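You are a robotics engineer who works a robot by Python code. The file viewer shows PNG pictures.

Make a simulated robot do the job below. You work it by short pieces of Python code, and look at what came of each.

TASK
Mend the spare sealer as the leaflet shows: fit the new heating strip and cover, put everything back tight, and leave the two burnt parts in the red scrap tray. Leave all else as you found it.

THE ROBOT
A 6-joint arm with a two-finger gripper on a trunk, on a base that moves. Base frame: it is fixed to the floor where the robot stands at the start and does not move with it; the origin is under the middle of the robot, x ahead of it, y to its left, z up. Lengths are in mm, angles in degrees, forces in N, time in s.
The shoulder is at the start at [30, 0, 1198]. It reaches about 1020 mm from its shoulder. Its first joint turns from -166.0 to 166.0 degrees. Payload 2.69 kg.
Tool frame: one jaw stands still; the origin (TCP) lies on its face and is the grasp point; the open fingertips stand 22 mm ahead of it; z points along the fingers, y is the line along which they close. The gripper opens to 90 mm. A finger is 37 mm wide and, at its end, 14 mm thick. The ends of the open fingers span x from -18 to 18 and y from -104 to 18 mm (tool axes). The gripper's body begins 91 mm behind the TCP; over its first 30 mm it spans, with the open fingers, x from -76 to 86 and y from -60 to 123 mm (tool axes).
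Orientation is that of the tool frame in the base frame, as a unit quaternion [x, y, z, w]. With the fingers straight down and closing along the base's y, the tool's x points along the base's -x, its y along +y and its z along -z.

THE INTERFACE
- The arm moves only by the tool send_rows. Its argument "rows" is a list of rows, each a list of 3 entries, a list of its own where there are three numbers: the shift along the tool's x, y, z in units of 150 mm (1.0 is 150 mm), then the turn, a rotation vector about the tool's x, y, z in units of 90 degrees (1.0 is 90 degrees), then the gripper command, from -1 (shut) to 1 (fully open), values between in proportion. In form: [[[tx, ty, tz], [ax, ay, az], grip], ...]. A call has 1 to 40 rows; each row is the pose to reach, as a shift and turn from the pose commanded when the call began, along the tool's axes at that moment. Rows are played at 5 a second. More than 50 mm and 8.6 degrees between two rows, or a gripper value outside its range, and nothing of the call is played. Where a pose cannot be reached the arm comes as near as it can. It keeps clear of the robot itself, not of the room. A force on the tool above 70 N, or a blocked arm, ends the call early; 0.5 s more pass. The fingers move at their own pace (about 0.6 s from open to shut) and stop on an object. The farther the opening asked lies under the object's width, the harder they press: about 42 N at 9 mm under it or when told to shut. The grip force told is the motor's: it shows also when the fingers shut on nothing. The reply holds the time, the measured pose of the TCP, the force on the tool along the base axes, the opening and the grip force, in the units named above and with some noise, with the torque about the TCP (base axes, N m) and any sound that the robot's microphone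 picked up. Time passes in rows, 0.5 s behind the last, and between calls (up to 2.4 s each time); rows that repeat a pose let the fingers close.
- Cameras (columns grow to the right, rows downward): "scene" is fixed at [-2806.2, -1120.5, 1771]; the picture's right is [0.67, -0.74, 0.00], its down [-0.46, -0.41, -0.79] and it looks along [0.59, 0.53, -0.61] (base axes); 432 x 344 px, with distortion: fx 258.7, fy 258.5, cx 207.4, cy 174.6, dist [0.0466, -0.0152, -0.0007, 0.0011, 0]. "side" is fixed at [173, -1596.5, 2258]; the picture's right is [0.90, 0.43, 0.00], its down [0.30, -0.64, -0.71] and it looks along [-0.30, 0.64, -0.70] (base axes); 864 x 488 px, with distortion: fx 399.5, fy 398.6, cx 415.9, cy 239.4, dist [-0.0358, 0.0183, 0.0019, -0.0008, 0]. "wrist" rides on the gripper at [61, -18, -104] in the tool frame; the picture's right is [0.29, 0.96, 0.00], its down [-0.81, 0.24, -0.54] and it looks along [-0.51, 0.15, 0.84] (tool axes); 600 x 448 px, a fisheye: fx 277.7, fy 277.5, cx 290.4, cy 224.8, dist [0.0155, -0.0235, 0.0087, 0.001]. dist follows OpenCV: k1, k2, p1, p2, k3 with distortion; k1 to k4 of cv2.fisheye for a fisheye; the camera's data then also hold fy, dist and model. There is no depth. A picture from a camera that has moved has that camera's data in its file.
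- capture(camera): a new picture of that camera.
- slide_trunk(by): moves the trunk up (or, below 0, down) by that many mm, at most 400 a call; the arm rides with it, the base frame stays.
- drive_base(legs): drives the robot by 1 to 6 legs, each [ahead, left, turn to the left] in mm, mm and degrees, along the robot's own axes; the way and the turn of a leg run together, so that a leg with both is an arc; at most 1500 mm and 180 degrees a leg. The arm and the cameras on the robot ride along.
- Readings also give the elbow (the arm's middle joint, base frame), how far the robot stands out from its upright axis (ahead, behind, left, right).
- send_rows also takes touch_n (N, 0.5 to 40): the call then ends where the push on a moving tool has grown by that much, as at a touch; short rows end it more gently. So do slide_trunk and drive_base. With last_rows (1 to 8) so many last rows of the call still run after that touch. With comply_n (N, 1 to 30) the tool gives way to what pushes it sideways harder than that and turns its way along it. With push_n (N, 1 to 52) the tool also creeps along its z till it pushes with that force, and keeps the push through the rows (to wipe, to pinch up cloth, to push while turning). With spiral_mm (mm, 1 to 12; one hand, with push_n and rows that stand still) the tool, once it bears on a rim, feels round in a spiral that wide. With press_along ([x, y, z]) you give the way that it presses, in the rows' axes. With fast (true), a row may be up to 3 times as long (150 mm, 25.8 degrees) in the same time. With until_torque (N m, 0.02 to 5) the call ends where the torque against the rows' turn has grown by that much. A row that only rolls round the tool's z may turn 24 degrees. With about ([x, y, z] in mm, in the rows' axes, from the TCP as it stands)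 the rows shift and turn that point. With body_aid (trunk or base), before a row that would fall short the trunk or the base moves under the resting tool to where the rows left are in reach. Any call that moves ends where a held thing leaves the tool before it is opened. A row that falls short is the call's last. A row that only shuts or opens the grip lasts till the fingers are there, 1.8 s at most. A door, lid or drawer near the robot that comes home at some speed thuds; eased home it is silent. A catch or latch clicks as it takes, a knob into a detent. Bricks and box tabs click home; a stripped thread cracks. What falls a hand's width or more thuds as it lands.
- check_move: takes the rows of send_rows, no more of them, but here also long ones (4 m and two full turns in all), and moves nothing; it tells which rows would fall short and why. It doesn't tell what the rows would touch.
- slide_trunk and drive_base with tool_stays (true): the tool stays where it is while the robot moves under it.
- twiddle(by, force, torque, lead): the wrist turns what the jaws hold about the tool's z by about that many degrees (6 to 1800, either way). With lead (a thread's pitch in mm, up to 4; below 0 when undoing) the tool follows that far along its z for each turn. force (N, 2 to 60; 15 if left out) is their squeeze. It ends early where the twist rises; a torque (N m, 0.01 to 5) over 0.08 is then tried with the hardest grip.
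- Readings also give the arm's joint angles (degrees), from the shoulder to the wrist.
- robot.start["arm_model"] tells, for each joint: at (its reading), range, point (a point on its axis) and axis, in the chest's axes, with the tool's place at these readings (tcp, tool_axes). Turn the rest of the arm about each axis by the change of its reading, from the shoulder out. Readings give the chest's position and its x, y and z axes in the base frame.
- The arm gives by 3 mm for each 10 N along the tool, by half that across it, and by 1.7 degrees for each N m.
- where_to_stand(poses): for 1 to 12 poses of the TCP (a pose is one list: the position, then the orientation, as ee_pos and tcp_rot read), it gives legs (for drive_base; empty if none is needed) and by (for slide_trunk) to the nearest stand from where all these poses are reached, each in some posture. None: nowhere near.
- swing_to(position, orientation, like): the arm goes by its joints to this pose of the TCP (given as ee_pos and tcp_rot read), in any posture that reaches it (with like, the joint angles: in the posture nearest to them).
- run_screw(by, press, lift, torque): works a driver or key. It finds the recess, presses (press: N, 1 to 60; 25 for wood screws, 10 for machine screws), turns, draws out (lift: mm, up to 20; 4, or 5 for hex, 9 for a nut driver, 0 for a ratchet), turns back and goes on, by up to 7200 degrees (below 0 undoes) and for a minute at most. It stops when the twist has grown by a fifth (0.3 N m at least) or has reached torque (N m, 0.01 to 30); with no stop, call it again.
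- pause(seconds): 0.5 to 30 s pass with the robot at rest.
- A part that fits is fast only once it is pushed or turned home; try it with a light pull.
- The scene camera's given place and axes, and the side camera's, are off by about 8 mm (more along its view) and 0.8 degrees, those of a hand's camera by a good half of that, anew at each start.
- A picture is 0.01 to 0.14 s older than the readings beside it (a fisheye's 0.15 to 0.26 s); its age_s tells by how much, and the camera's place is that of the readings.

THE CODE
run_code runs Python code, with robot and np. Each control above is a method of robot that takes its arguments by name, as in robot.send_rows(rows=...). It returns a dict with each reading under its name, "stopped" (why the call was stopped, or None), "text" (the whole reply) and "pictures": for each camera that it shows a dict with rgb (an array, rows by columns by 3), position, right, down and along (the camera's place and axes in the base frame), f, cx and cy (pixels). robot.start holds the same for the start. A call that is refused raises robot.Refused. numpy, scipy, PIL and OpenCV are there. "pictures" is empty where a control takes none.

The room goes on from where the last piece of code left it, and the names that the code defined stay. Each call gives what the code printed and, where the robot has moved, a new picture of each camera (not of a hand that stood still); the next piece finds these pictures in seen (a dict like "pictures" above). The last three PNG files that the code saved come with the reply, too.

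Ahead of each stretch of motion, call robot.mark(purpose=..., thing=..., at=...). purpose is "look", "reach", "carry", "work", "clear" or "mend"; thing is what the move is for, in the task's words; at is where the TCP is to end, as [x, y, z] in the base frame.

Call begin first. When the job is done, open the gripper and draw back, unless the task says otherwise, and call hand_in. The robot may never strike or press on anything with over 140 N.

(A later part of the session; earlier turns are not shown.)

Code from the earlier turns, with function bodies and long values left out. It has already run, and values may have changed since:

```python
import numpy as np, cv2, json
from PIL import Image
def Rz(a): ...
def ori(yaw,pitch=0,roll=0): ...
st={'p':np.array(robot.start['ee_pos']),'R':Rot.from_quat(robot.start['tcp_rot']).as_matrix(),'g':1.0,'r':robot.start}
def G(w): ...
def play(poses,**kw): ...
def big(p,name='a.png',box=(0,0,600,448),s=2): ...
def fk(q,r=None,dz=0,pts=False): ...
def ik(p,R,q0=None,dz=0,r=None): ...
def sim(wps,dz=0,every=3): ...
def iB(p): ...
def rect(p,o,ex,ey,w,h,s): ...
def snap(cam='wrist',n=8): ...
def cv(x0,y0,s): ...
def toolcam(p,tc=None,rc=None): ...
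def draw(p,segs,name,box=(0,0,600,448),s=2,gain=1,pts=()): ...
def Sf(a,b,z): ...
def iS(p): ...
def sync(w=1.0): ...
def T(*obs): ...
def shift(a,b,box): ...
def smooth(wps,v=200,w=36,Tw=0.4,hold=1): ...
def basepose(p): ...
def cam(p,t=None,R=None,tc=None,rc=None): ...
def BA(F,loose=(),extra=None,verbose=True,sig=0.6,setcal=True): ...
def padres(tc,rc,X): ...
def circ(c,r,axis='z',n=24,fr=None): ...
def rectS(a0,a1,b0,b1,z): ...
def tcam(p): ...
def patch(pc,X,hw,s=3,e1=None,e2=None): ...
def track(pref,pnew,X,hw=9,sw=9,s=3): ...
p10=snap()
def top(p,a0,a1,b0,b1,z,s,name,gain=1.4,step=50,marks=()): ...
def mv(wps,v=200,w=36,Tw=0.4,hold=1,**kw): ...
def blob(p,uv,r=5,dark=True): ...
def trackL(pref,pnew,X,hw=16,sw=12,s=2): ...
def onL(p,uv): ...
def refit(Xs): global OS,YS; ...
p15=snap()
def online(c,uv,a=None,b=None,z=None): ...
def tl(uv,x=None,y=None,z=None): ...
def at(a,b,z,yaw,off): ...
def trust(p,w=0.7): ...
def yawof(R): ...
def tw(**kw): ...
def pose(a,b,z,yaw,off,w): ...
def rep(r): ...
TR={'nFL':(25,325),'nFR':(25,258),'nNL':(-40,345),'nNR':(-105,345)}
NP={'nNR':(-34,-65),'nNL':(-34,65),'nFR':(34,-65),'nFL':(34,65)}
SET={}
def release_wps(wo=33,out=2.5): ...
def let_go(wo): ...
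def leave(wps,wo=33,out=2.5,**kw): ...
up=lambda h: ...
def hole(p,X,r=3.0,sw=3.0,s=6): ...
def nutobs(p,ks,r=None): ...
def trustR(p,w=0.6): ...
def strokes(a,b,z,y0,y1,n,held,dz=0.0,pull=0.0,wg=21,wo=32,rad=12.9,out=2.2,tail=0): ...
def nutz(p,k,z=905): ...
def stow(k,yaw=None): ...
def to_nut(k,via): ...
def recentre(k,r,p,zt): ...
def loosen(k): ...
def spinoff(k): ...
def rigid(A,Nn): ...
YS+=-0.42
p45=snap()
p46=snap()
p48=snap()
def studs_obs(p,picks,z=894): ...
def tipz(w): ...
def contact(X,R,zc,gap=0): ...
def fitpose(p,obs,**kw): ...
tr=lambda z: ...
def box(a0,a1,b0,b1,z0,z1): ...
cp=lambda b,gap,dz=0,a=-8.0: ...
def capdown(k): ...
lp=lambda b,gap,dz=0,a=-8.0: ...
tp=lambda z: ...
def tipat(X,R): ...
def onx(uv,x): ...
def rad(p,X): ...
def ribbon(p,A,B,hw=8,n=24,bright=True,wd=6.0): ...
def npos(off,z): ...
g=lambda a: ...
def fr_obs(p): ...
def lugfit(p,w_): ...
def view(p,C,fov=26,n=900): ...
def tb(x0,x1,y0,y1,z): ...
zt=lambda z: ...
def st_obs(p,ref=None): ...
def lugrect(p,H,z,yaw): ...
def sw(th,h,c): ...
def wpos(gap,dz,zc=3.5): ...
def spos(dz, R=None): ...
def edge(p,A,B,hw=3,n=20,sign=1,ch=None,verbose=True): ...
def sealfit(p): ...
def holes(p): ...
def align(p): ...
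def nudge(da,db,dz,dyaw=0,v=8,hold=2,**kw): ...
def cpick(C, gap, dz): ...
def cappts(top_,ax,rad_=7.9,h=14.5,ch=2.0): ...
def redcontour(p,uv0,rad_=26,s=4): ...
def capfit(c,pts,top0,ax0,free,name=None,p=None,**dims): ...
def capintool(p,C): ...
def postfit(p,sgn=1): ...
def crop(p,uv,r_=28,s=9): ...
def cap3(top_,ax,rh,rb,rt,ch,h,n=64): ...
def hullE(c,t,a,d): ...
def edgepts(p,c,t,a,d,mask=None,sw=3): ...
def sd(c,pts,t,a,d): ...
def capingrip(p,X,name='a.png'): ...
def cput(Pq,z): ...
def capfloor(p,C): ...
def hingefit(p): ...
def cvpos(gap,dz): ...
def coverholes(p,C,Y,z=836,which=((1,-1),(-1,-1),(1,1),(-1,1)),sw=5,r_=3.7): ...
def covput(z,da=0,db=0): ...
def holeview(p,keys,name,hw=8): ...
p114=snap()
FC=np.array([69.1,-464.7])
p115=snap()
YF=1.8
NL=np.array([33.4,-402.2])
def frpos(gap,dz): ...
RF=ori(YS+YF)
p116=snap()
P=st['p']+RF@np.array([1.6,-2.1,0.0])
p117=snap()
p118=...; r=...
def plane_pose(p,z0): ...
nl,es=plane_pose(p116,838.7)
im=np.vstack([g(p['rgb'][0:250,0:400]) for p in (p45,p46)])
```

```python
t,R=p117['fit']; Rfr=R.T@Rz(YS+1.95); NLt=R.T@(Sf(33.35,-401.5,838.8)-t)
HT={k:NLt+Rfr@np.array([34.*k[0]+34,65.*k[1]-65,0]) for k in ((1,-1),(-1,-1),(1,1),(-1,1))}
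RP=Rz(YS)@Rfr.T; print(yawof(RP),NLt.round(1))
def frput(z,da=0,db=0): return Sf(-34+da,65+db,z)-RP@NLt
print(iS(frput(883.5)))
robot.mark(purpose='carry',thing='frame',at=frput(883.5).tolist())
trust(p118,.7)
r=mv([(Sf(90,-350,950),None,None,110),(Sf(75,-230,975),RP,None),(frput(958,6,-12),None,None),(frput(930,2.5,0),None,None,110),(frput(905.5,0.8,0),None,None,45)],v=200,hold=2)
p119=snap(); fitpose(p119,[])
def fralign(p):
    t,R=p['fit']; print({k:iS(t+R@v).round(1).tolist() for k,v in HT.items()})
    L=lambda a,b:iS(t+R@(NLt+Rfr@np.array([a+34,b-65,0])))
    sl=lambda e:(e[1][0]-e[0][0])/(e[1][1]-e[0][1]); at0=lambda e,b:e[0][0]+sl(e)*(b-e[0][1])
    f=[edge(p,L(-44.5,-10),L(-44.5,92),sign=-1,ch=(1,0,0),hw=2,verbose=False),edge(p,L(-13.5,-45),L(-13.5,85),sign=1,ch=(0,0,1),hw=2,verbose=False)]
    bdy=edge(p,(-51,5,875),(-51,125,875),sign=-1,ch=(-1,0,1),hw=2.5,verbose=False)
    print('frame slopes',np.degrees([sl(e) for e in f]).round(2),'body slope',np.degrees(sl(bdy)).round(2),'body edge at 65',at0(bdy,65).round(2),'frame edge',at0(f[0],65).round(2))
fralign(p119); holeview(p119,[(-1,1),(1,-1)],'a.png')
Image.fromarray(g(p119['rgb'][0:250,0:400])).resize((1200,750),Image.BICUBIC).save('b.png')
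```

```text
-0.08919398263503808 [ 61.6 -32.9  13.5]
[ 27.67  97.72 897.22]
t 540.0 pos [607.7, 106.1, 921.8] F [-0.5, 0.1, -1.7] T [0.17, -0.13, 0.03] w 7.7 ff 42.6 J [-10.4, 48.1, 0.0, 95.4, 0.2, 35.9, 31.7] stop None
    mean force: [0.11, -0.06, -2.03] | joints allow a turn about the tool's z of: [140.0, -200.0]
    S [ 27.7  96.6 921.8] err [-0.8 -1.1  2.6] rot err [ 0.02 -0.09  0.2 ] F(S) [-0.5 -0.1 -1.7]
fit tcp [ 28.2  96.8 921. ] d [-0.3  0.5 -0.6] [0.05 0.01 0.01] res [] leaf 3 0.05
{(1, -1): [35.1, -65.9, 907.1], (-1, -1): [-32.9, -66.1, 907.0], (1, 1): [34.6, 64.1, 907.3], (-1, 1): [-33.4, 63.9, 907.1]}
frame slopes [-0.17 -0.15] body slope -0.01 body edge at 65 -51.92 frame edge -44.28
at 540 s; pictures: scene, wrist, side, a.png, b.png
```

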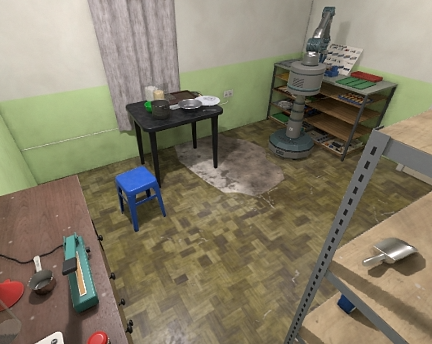

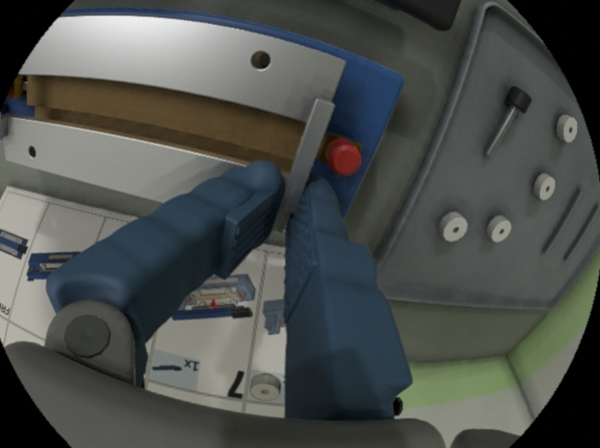

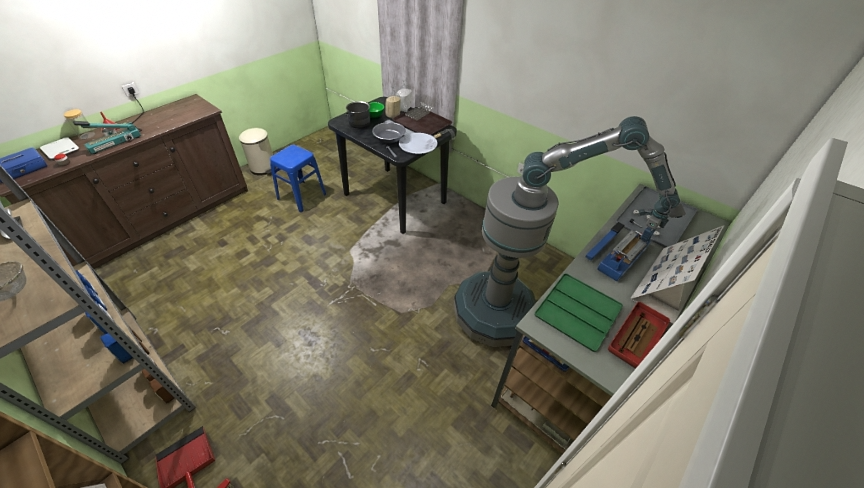

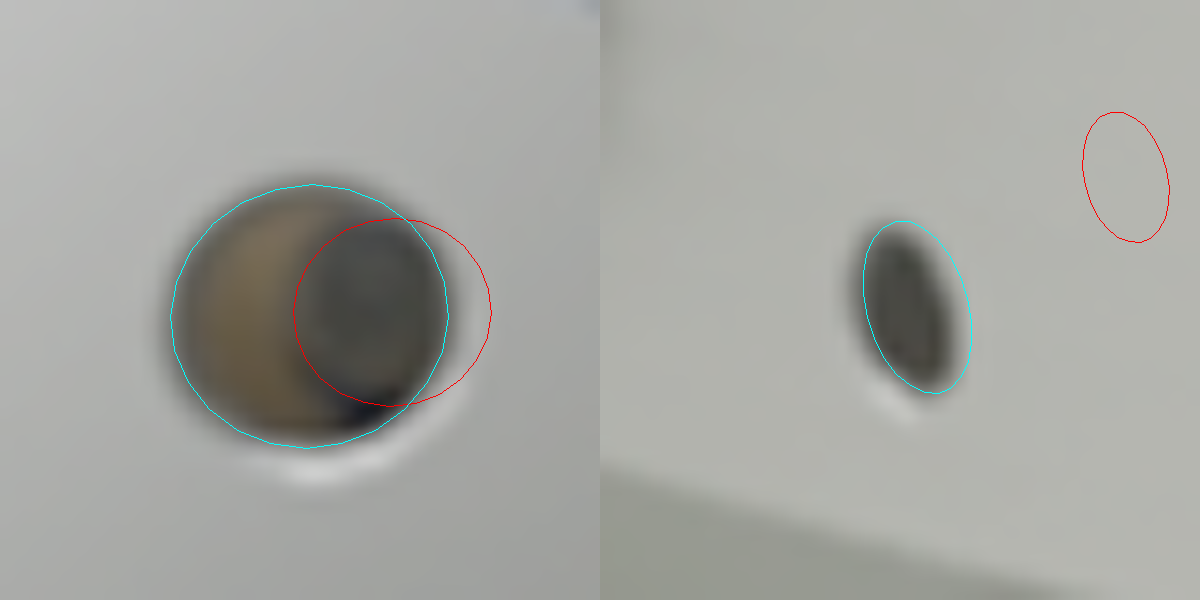

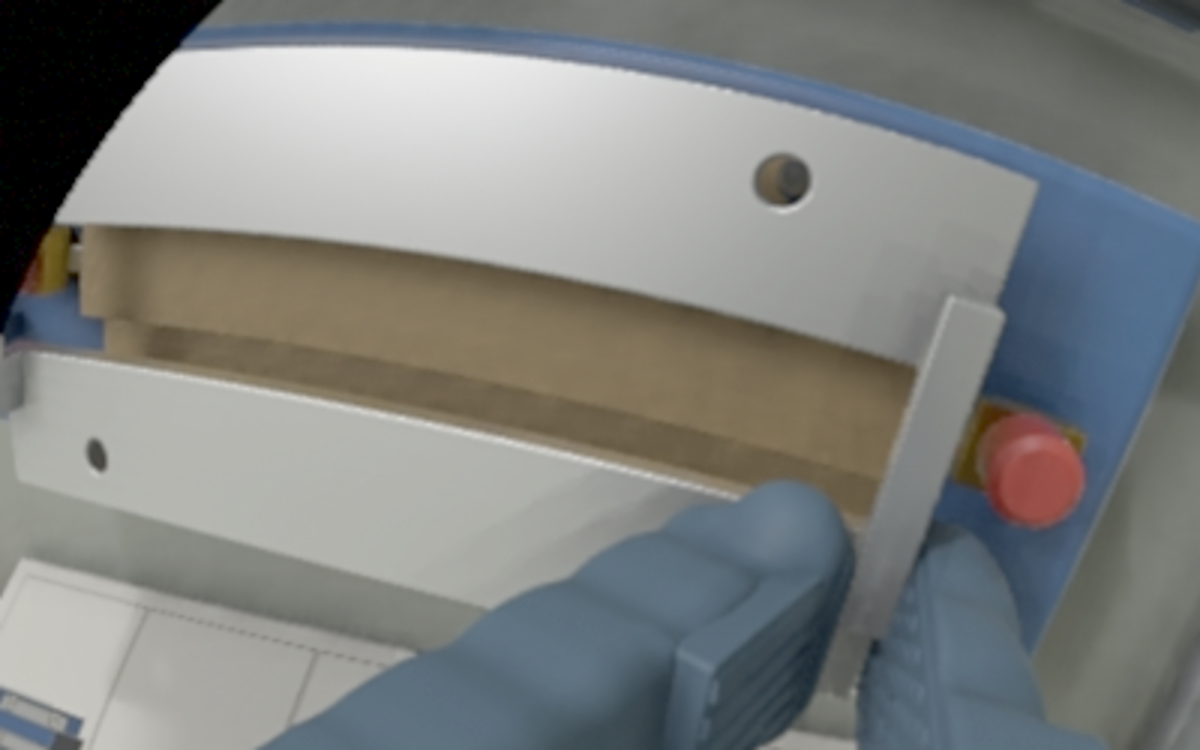

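```python
print(iS(st['p']),yawof(st['R']),st['g'])
```

```text
[ 28.47  97.72 919.22] -0.08919398263503808 -1.0
at 540 s; pictures: none, as the robot has not moved
```

```python
Image.fromarray(g(p119['rgb'])).resize((1200,896),Image.BICUBIC).save('a.png'); holeview(p119,[(-1,1),(1,-1)],'b.png'); fralign(p119)
print(iS(p119['fit'][0]), iS(p119['tcp'][0]), iS(p119['cmd'][0]))
print({k:(iS(v[0]).round(1),round(yawof(v[1]),1)) for k,v in SET.items()}); print(TR,NP)
```

```text
{(1, -1): [35.1, -65.9, 907.1], (-1, -1): [-32.9, -66.1, 907.0], (1, 1): [34.6, 64.1, 907.3], (-1, 1): [-33.4, 63.9, 907.1]}
frame slopes [-0.17 -0.15] body slope -0.01 body edge at 65 -51.92 frame edge -44.28
[ 28.17  96.79 921.01] [ 27.67  96.6  921.8 ] [ 28.47  97.72 919.22]
{'nFL': (array([ 31. , 334.9, 846.6]), np.float64(-32.7)), 'nFR': (array([ 52. , 267.8, 846.8]), np.float64(-61.6)), 'nNL': (array([-54.9, 354. , 847.1]), np.float64(90.4)), 'nNR': (array([-120.8,  343.5,  846.8]), np.float64(90.4))}
{'nFL': (25, 325), 'nFR': (42, 262), 'nNL': (-40, 355), 'nNR': (-106, 345)} {'nNR': (-34, -65), 'nNL': (-34, 65), 'nFR': (34, -65), 'nFL': (34, 65)}
at 540 s; pictures: a.png, b.png
```

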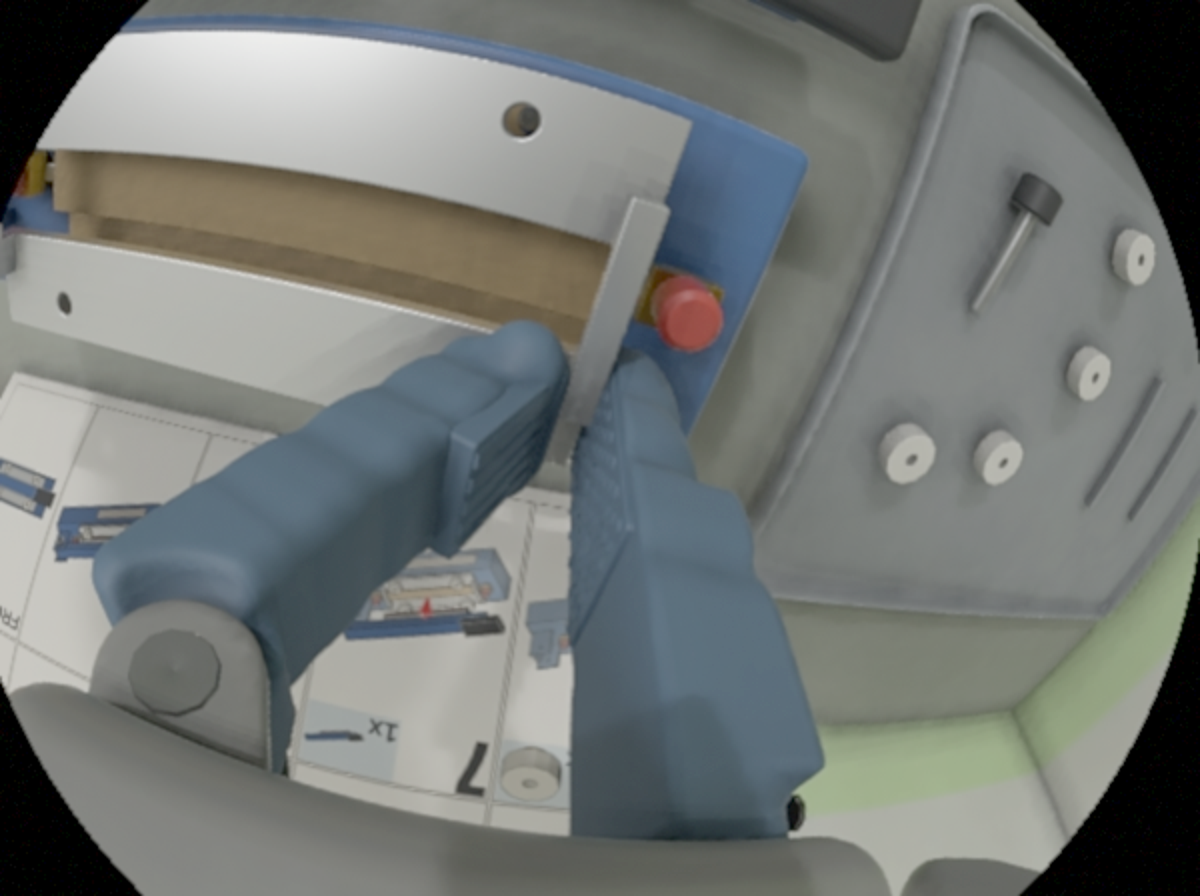

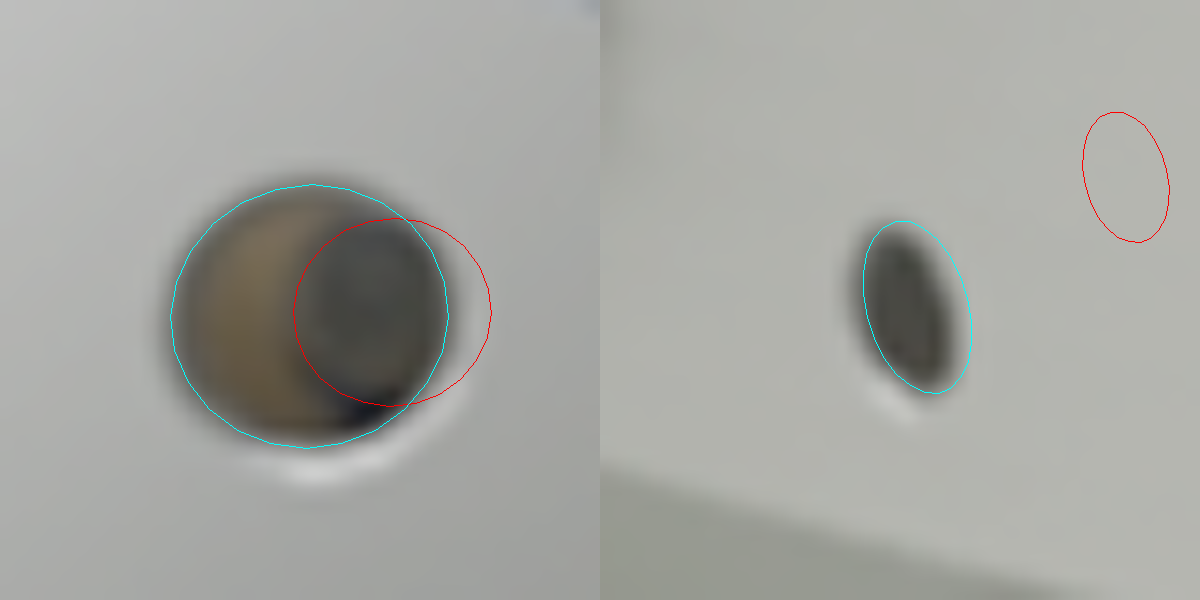

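```python
robot.mark(purpose='carry',thing='frame',at=(st['p']+[0,0,-23]).tolist())
r=nudge(-0.9,0.8,-5,-0.16,v=10)
p120=snap();fitpose(p120,[]);fralign(p120);holeview(p120,[(-1,1),(1,-1)],'a.png')
```

```text
t 541.3 pos [608.7, 107.9, 916.3] F [-0.3, -0.5, -2.0] T [0.17, -0.13, -0.01] w 7.7 ff 42.1 J [-10.6, 48.7, 0.0, 95.1, 0.0, 35.9, 32.6] stop None
    mean force: [-0.13, 0.15, -1.93] | joints allow a turn about the tool's z of: [140.0, -200.0]
    S [ 27.9  98.6 916.3] err [0.4 0.1 2.1] rot err [-0.36  0.07 -0.2 ] F(S) [-0.1 -0.6 -2. ]
fit tcp [ 27.4  98.3 915.8] d [-0.7 -0.1 -0.1] [ 0.05 -0.01 -0.08] res [] leaf 3 0.12
{(1, -1): [32.4, -64.5, 902.8], (-1, -1): [-35.6, -63.9, 902.9], (1, 1): [33.4, 65.5, 902.3], (-1, 1): [-34.6, 66.1, 902.4]}
frame slopes [0.53 0.5 ] body slope 0.07 body edge at 65 -51.65 frame edge -45.47
at 541 s; pictures: scene, wrist, side, a.png
```

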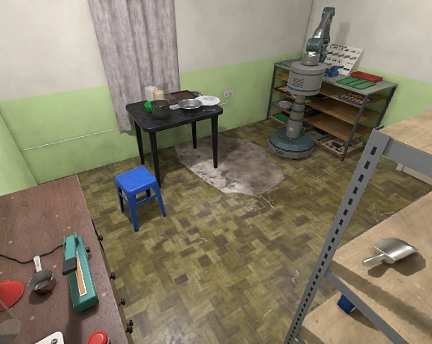

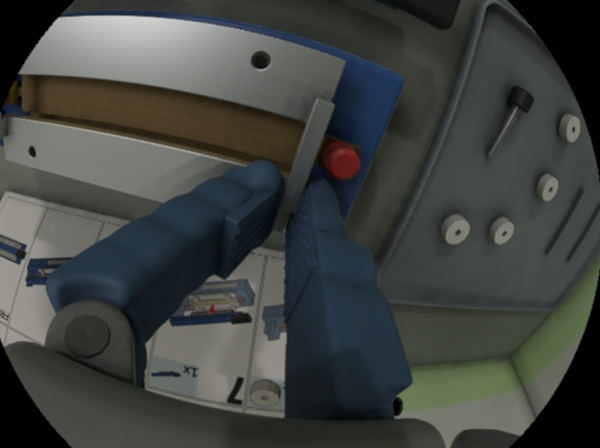

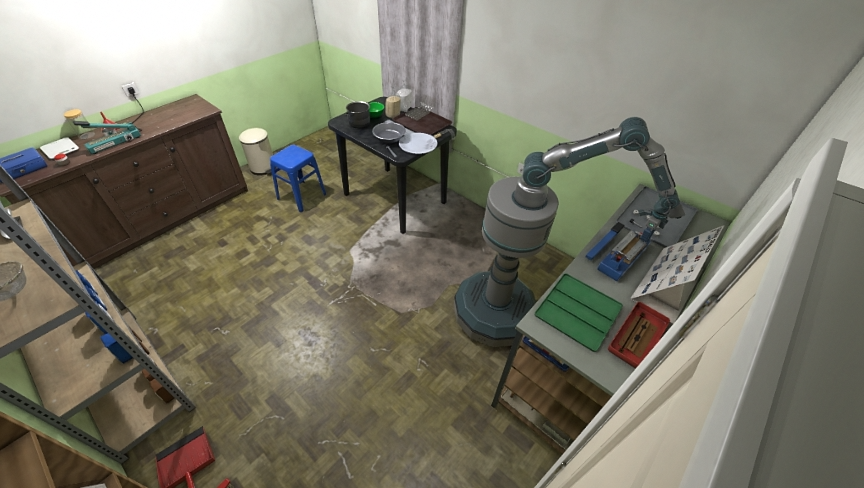

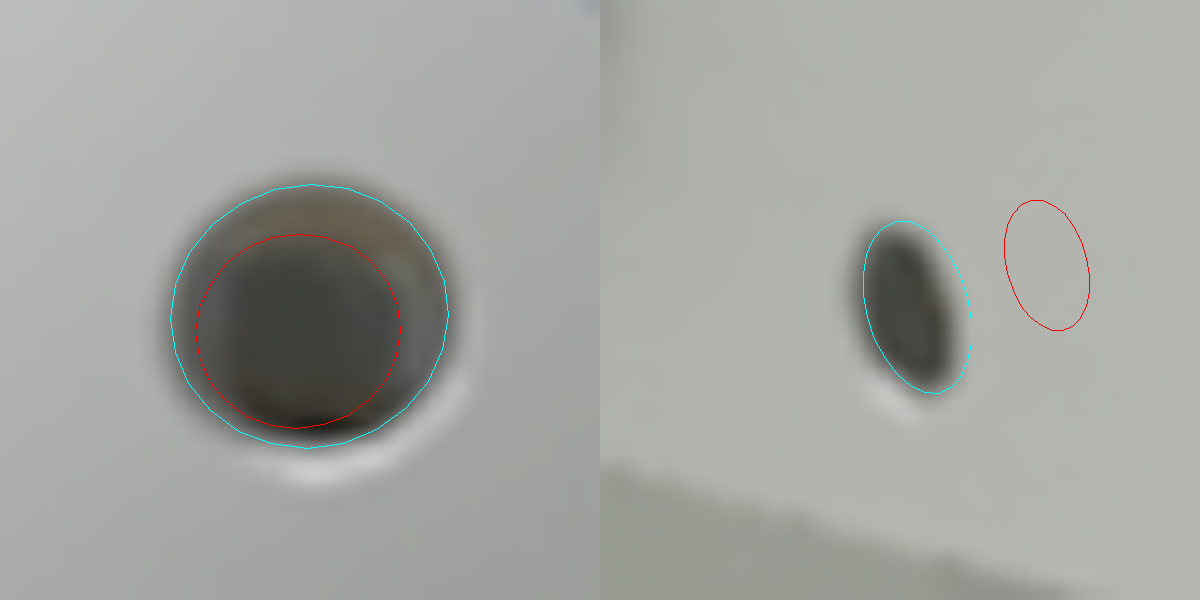

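```python
r=nudge(0.3,-0.3,-1.0,0.22,v=6)
p121=snap();fitpose(p121,[]);fralign(p121);holeview(p121,[(-1,1),(1,-1)],'a.png')
```

```text
t 542.4 pos [609.1, 107.0, 915.1] F [0.7, 0.3, -2.2] T [0.19, -0.09, -0.03] w 7.7 ff 42.1 J [-10.5, 48.8, 0.0, 95.2, 0.4, 35.5, 31.6] stop None
    mean force: [-0.18, 0.03, -2.39] | joints allow a turn about the tool's z of: [140.0, -200.0]
    S [ 28.6  97.9 915.1] err [ 0.8 -0.3  1.9] rot err [-0.02  0.14  0.03] F(S) [ 0.5  0.5 -2.2]
fit tcp [ 28.   97.9 915.2] d [-0.4 -0.  -0.1] [ 0.03 -0.   -0.04] res [] leaf 3 0.09
{(1, -1): [34.4, -64.8, 901.2], (-1, -1): [-33.6, -64.9, 901.3], (1, 1): [34.3, 65.2, 901.4], (-1, 1): [-33.7, 65.1, 901.5]}
frame slopes [-0.03 -0.01] body slope 0.15 body edge at 65 -51.55 frame edge -44.6
at 542 s; pictures: scene, wrist, side, a.png
```

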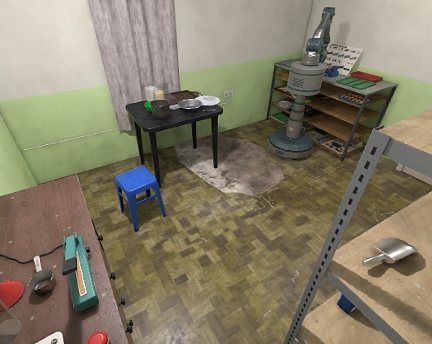

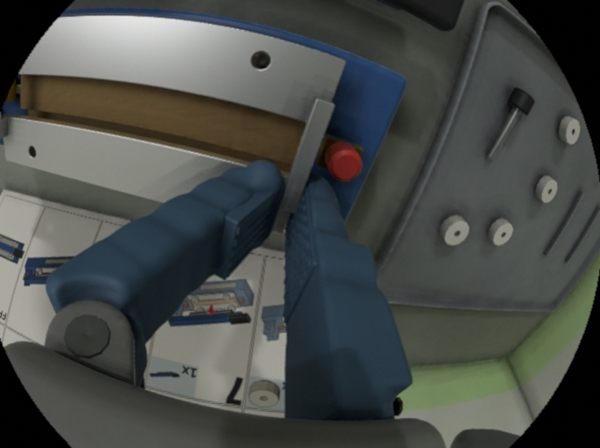

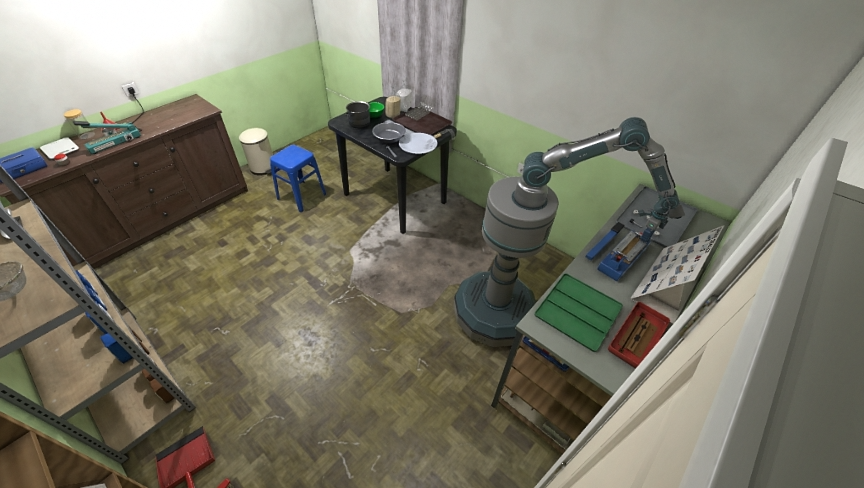

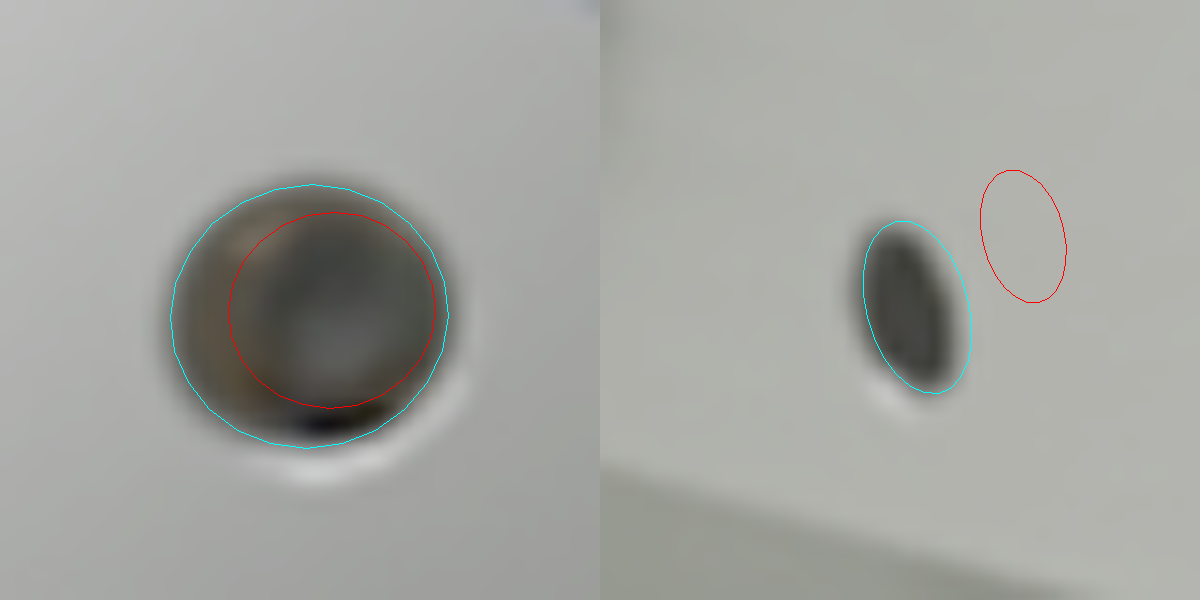

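```python
r=nudge(-0.2,0.1,-19.5,0,v=10,touch_n=3.0,hold=1)
p122=snap();fitpose(p122,[]);fralign(p122);holeview(p122,[(-1,1),(1,-1)],'a.png'); Image.fromarray(g(p122['rgb'])).resize((1200,896),Image.BICUBIC).save('b.png')
```

```text
t 544.5 pos [609.5, 108.3, 902.6] F [-1.5, -0.3, -1.6] T [0.14, -0.13, -0.02] w 7.7 ff 42.2 J [-10.5, 50.1, 0.0, 94.8, 0.3, 34.7, 31.7] stop stopped in row 8: the force on the tool changed by as much as was asked; the commanded pose now lies on the row's line, as far along as the tool got
    joints allow a turn about the tool's z of: [140.0, -200.0] | stopped in row 8: the force on the tool changed by as much as was asked; the commanded pose now lies on the row's line, as far along as the tool got
    S [ 28.5  99.3 902.6] err [0.9 1.  8.9] rot err [-0.16  0.23  0.03] F(S) [-1.3 -0.8 -1.6]
fit tcp [ 28.6  98.5 903.2] d [-0.5 -0.5  0. ] [ 0.01 -0.   -0.06] res [] leaf 2 0.09
{(1, -1): [35.0, -64.2, 889.7], (-1, -1): [-33.0, -64.3, 889.9], (1, 1): [34.9, 65.8, 889.5], (-1, 1): [-33.1, 65.7, 889.6]}
frame slopes [-0.04 -0.01] body slope 0.11 body edge at 65 -51.43 frame edge -44.04
at 545 s; pictures: scene, wrist, side, a.png, b.png
```

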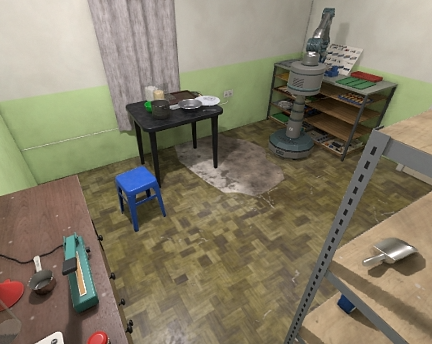

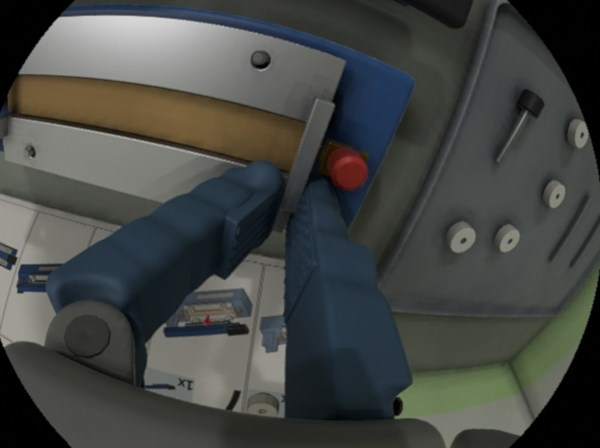

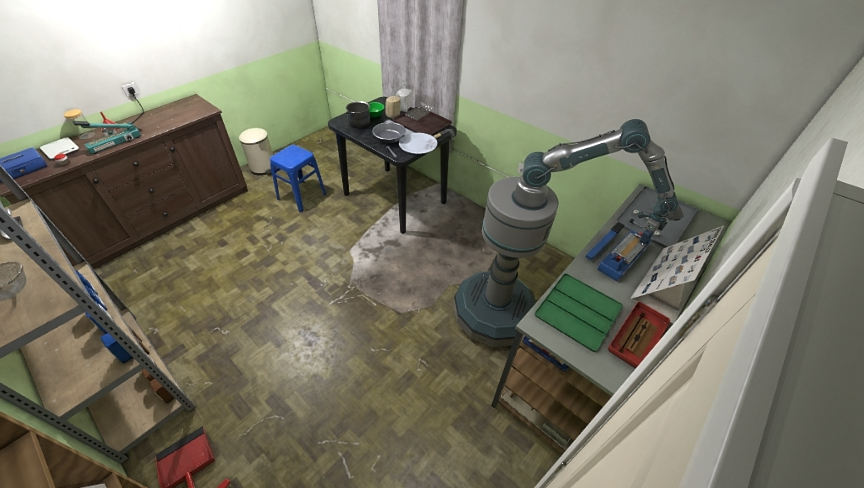

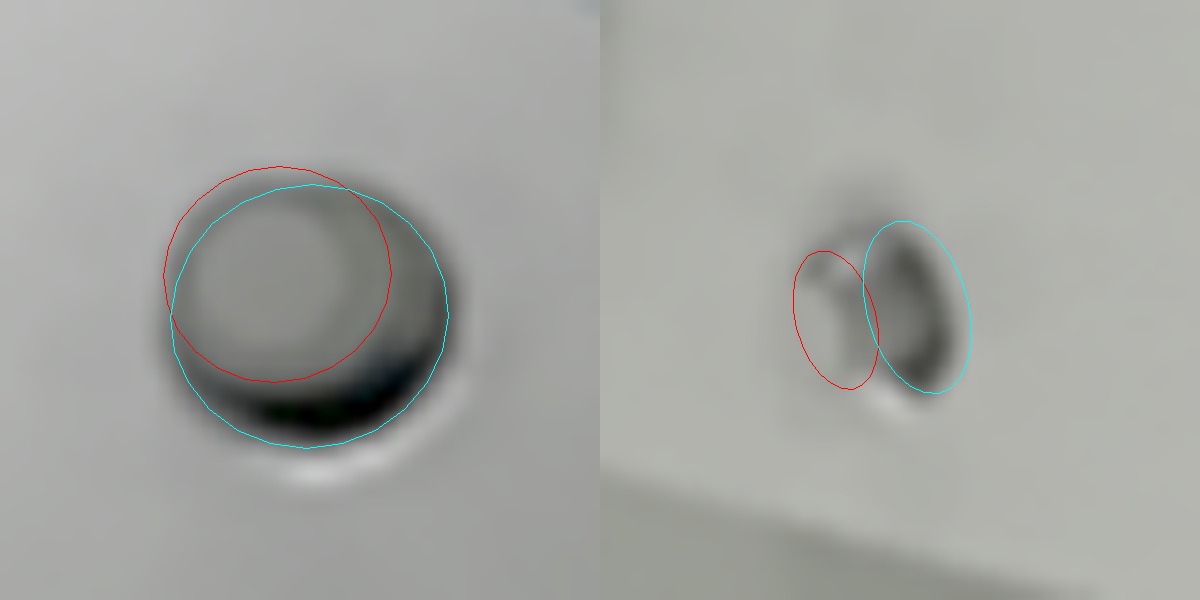

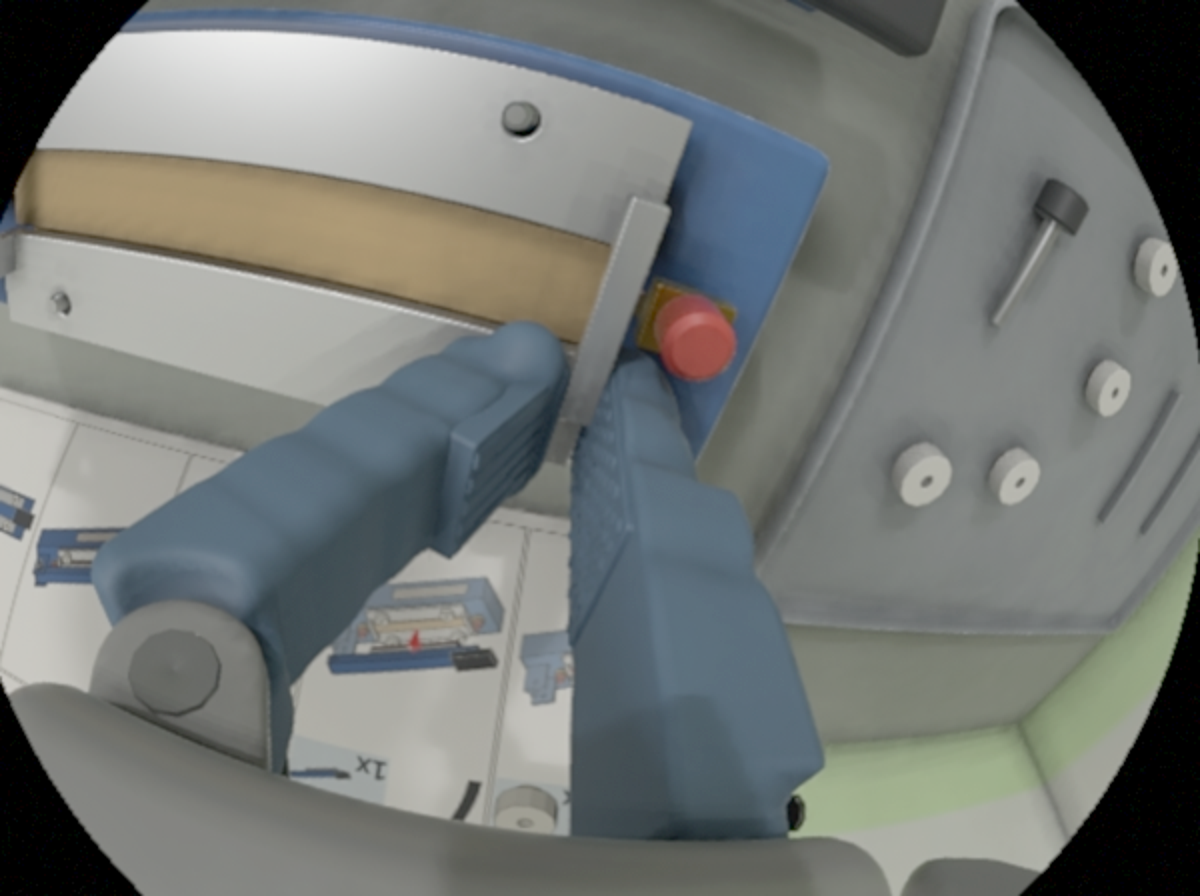

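```python
r=nudge(-0.8,-0.6,-9.5,0,v=8,touch_n=4.5,hold=1)
p123=snap();fitpose(p123,[]);fralign(p123);holeview(p123,[(-1,1),(1,-1)],'a.png'); Image.fromarray(g(p123['rgb'])).resize((1200,896),Image.BICUBIC).save('b.png')
```

```text
t 545.8 pos [609.5, 108.3, 902.6] F [-0.8, 0.5, -1.4] T [0.12, -0.11, 0.0] w 7.7 ff 41.9 J [-10.5, 50.1, 0.0, 94.8, 0.4, 34.7, 31.7] stop stopped in row 4: the force on the tool changed by as much as was asked; the commanded pose now lies on the row's line, as far along as the tool got
    joints allow a turn about the tool's z of: [140.0, -200.0] | stopped in row 4: the force on the tool changed by as much as was asked; the commanded pose now lies on the row's line, as far along as the tool got
    S [ 28.5  99.3 902.6] err [1.6 1.6 9.5] rot err [-0.04  0.25  0.03] F(S) [-0.9  0.2 -1.4]
fit tcp [ 28.5  98.5 903.2] d [-0.6 -0.5  0.1] [ 0.   -0.   -0.06] res [] leaf 2 0.09
{(1, -1): [34.9, -64.2, 889.6], (-1, -1): [-33.1, -64.2, 889.7], (1, 1): [34.8, 65.8, 889.5], (-1, 1): [-33.2, 65.8, 889.7]}
frame slopes [-0.01 -0.04] body slope 0.09 body edge at 65 -51.52 frame edge -44.13
at 546 s; pictures: scene, wrist, side, a.png, b.png
```

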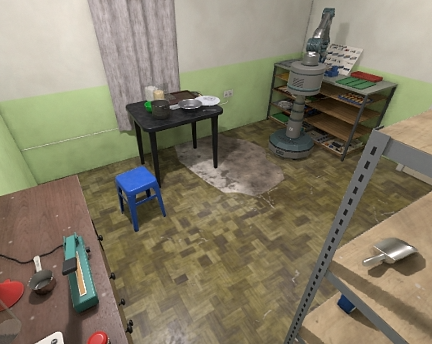

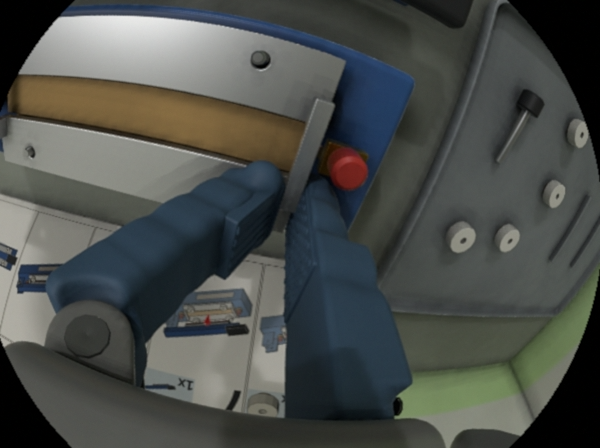

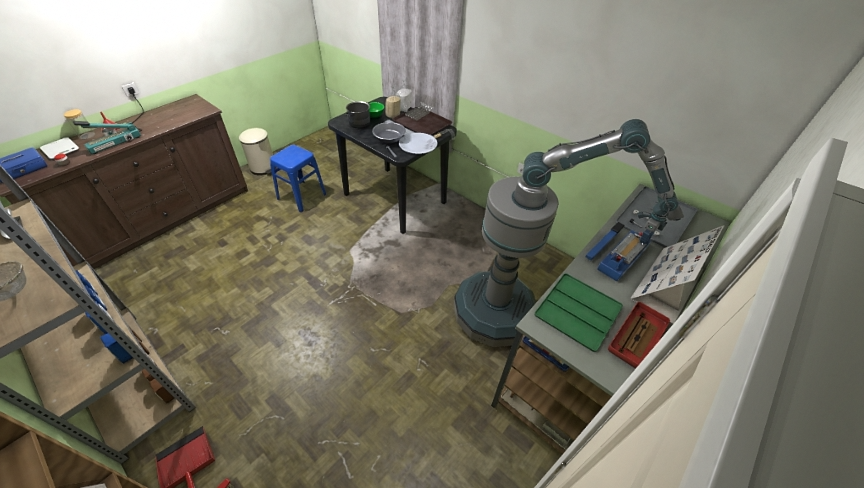

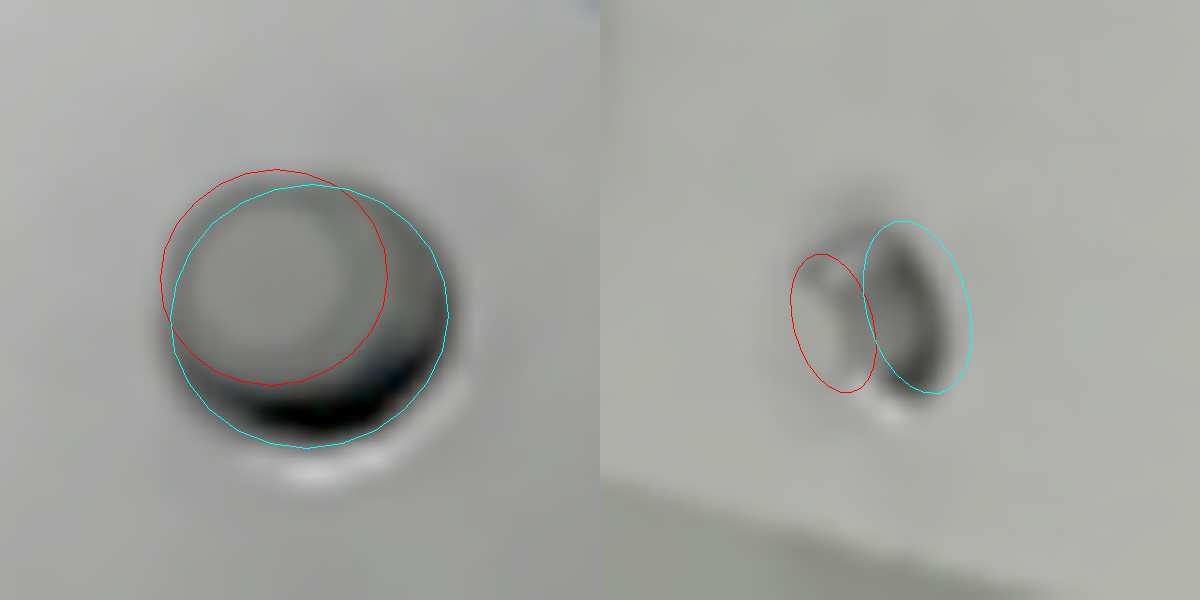

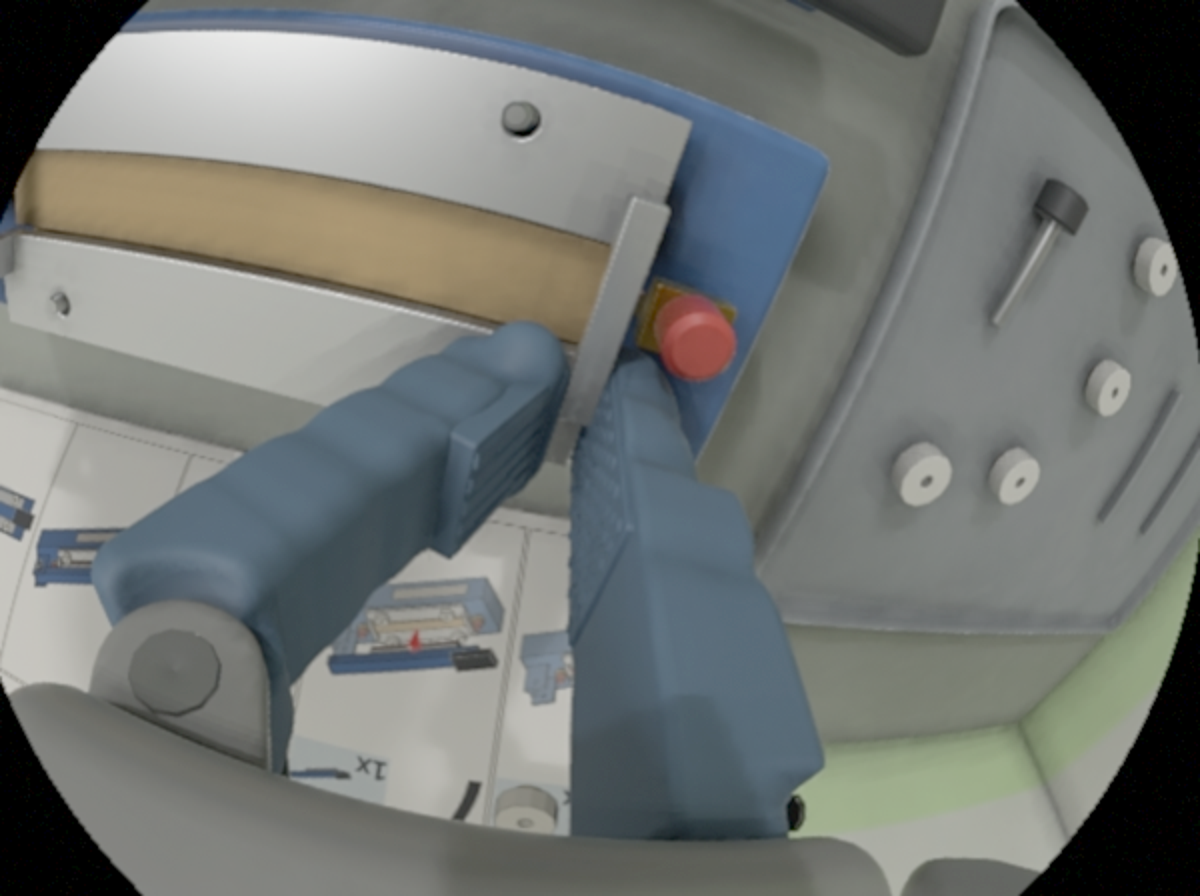

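```python
names=[n for n in globals() if n[0]=='p' and n[1:].isdigit() and int(n[1:])>=108]; 
for n in sorted(names,key=lambda s:int(s[1:])):
    p=globals()[n]; t=p['fit'][0] if 'fit' in p else basepose(p)[0]; print(n,iS(t).round(1),'fit' in p, round(yawof(basepose(p)[1]),1))
a=top(p123,-60,60,-130,130,886,5,None,step=10); b=top(p119,-60,60,-130,130,886,5,None,step=10)
Image.fromarray(np.vstack([a,b])).save('a.png')
```

```text
p108 [  -3.3 -111.1  912.1] True 90.0
p109 [ -77.7 -458.6  880.9] True 92.8
p110 [ -75.  -459.6  858.3] True 92.3
p111 [ -76.5 -459.5  887.8] True 92.3
p112 [ -5.5   1.8 924. ] True 90.0
p113 [ -8.9  -0.5 921.2] True 90.0
p114 [ -9.8   0.9 900.3] True 90.0
p115 [  94.3 -362.3  877.9] True 1.8
p116 [  95.4 -364.3  852.5] True 1.8
p117 [  93.9 -366.7  852.5] True 1.9
p118 [  94.2 -366.6  877.1] True 1.8
p119 [ 28.2  96.8 921. ] True 0.1
p120 [ 27.4  98.3 915.8] True -0.5
p121 [ 28.   97.9 915.2] True 0.0
p122 [ 28.6  98.5 903.2] True 0.0
p123 [ 28.5  98.5 903.2] True 0.0
at 546 s; pictures: a.png
```

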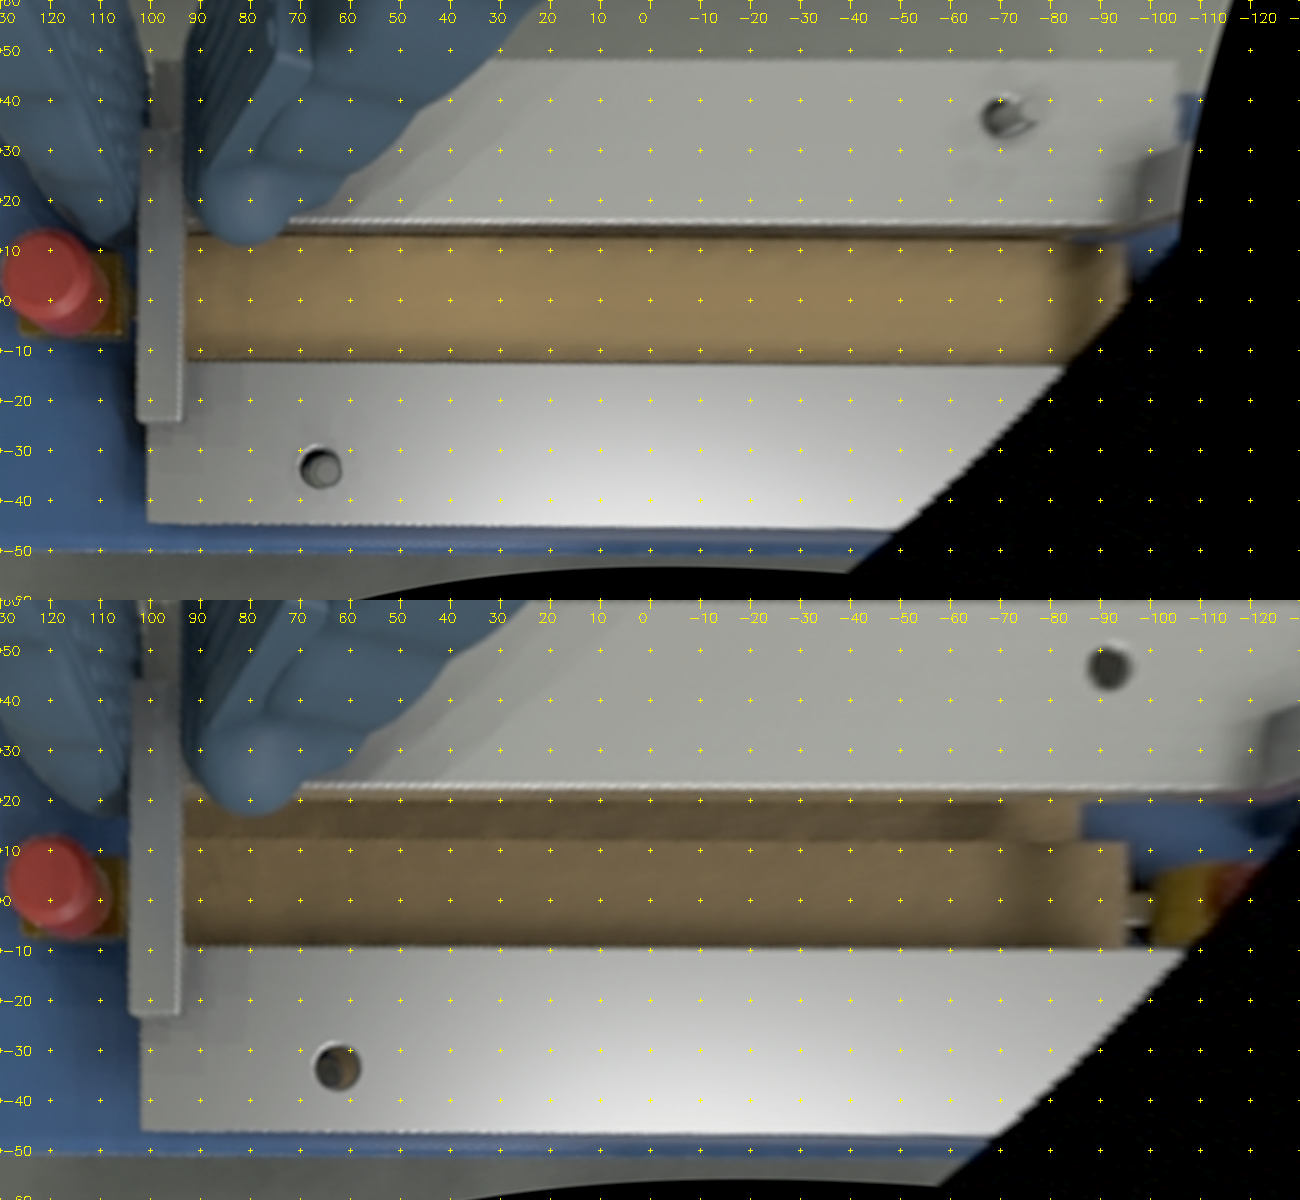

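```python
for p in (p119,p120,p121,p123):
    t,R=p['fit']; zt=iS(t+R@HT[(-1,1)])[2]
    print('plate top',zt.round(1))
    try: edge(p,(12.5,-70,885.8),(12.5,60,885.8),sign=1,ch=(1,0,-1),hw=2)
    except Exception as e: print(e)
    edge(p,(-13.2,-50,zt),(-13.2,85,zt),sign=1,ch=(0,0,1),hw=2)
    edge(p,(14,-60,zt),(14,55,zt),sign=-1,ch=(0,0,1),hw=2)
    edge(p,(-51,5,875),(-51,125,875),sign=-1,ch=(-1,0,1),hw=2.5)
a=top(p114,-60,60,-130,130,886,5,None,step=10); b=top(p10 if 'fit' in p10 else p15,-60,60,-130,130,884,5,None,step=10)
Image.fromarray(np.vstack([a,b])).save('a.png')
r=robot.pause(seconds=1.0); print(r['text'])
```

```text
plate top 907.1
edge [ 12.97 -70.   885.8 ] [ 12.83  60.   885.8 ] dir 90.06 res 0.15 18
edge [-12.5  -50.   907.13] [-12.86  85.   907.13] dir 90.15 res 0.03 20
edge [ 14.72 -60.   907.13] [ 14.26  55.   907.13] dir 90.23 res 0.03 20
edge [-51.9   5.  875. ] [-51.93 125.   875.  ] dir 90.01 res 0.05 20
plate top 902.4
edge [ 13.27 -70.   885.8 ] [ 13.09  60.   885.8 ] dir 90.08 res 0.11 18
edge [-14.84 -50.   902.36] [-13.9   85.   902.36] dir 89.61 res 0.04 20
edge [ 12.42 -60.   902.36] [ 12.84  55.   902.36] dir 89.79 res 0.02 20
edge [-51.72   5.   875.  ] [-51.58 125.   875.  ] dir 89.93 res 0.04 20
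plate top 901.5
edge [ 13.29 -70.   885.8 ] [ 13.31  60.   885.8 ] dir 89.99 res 0.14 18
edge [-13.18 -50.   901.51] [-13.17  85.   901.51] dir 90.0 res 0.03 20
edge [ 13.99 -60.   901.51] [ 13.78  55.   901.51] dir 90.1 res 0.03 20
edge [-51.71   5.   875.  ] [-51.39 125.   875.  ] dir 89.85 res 0.04 20
plate top 889.7
edge [ 13.31 -70.   885.8 ] [ 13.25  60.   885.8 ] dir 90.03 res 0.05 19
edge [-12.63 -50.   889.68] [-12.74  85.   889.68] dir 90.05 res 0.02 20
edge [ 14.81 -60.   889.68] [ 14.41  55.   889.68] dir 90.2 res 0.03 20
edge [-51.62   5.   875.  ] [-51.42 125.   875.  ] dir 89.91 res 0.04 20
clock: 546.8
ee_pos: [609.5, 108.3, 902.7]
tcp_rot: [0.187, 0.982, 0.002, -0.001]
force: [-1.3, 0.4, -2.9]
mean force: [-1.12, -0.26, -1.99]
wrist_torque: [0.14, -0.08, -0.03]
grip_width: 7.7
finger_force: 42.0
joint angles: [-10.5, 50.1, 0.0, 94.8, 0.4, 34.7, 31.7]
elbow: [360.7, 59.8, 1429.3]
trunk travel left (down, up): [-267.0, 273.0]
robot x, y, heading: [1.1, 1.8, 0.2]
stands out: [738.0, 270.0, 270.0, 270.0]
chest position: [4.3, 0.5, 1197.5]
chest axes: [[1.0, 0.0, -0.0036], [0.0, 1.0, -0.0006], [0.0036, 0.0006, 1.0]]
at 547 s; pictures: scene, wrist, side, a.png
```

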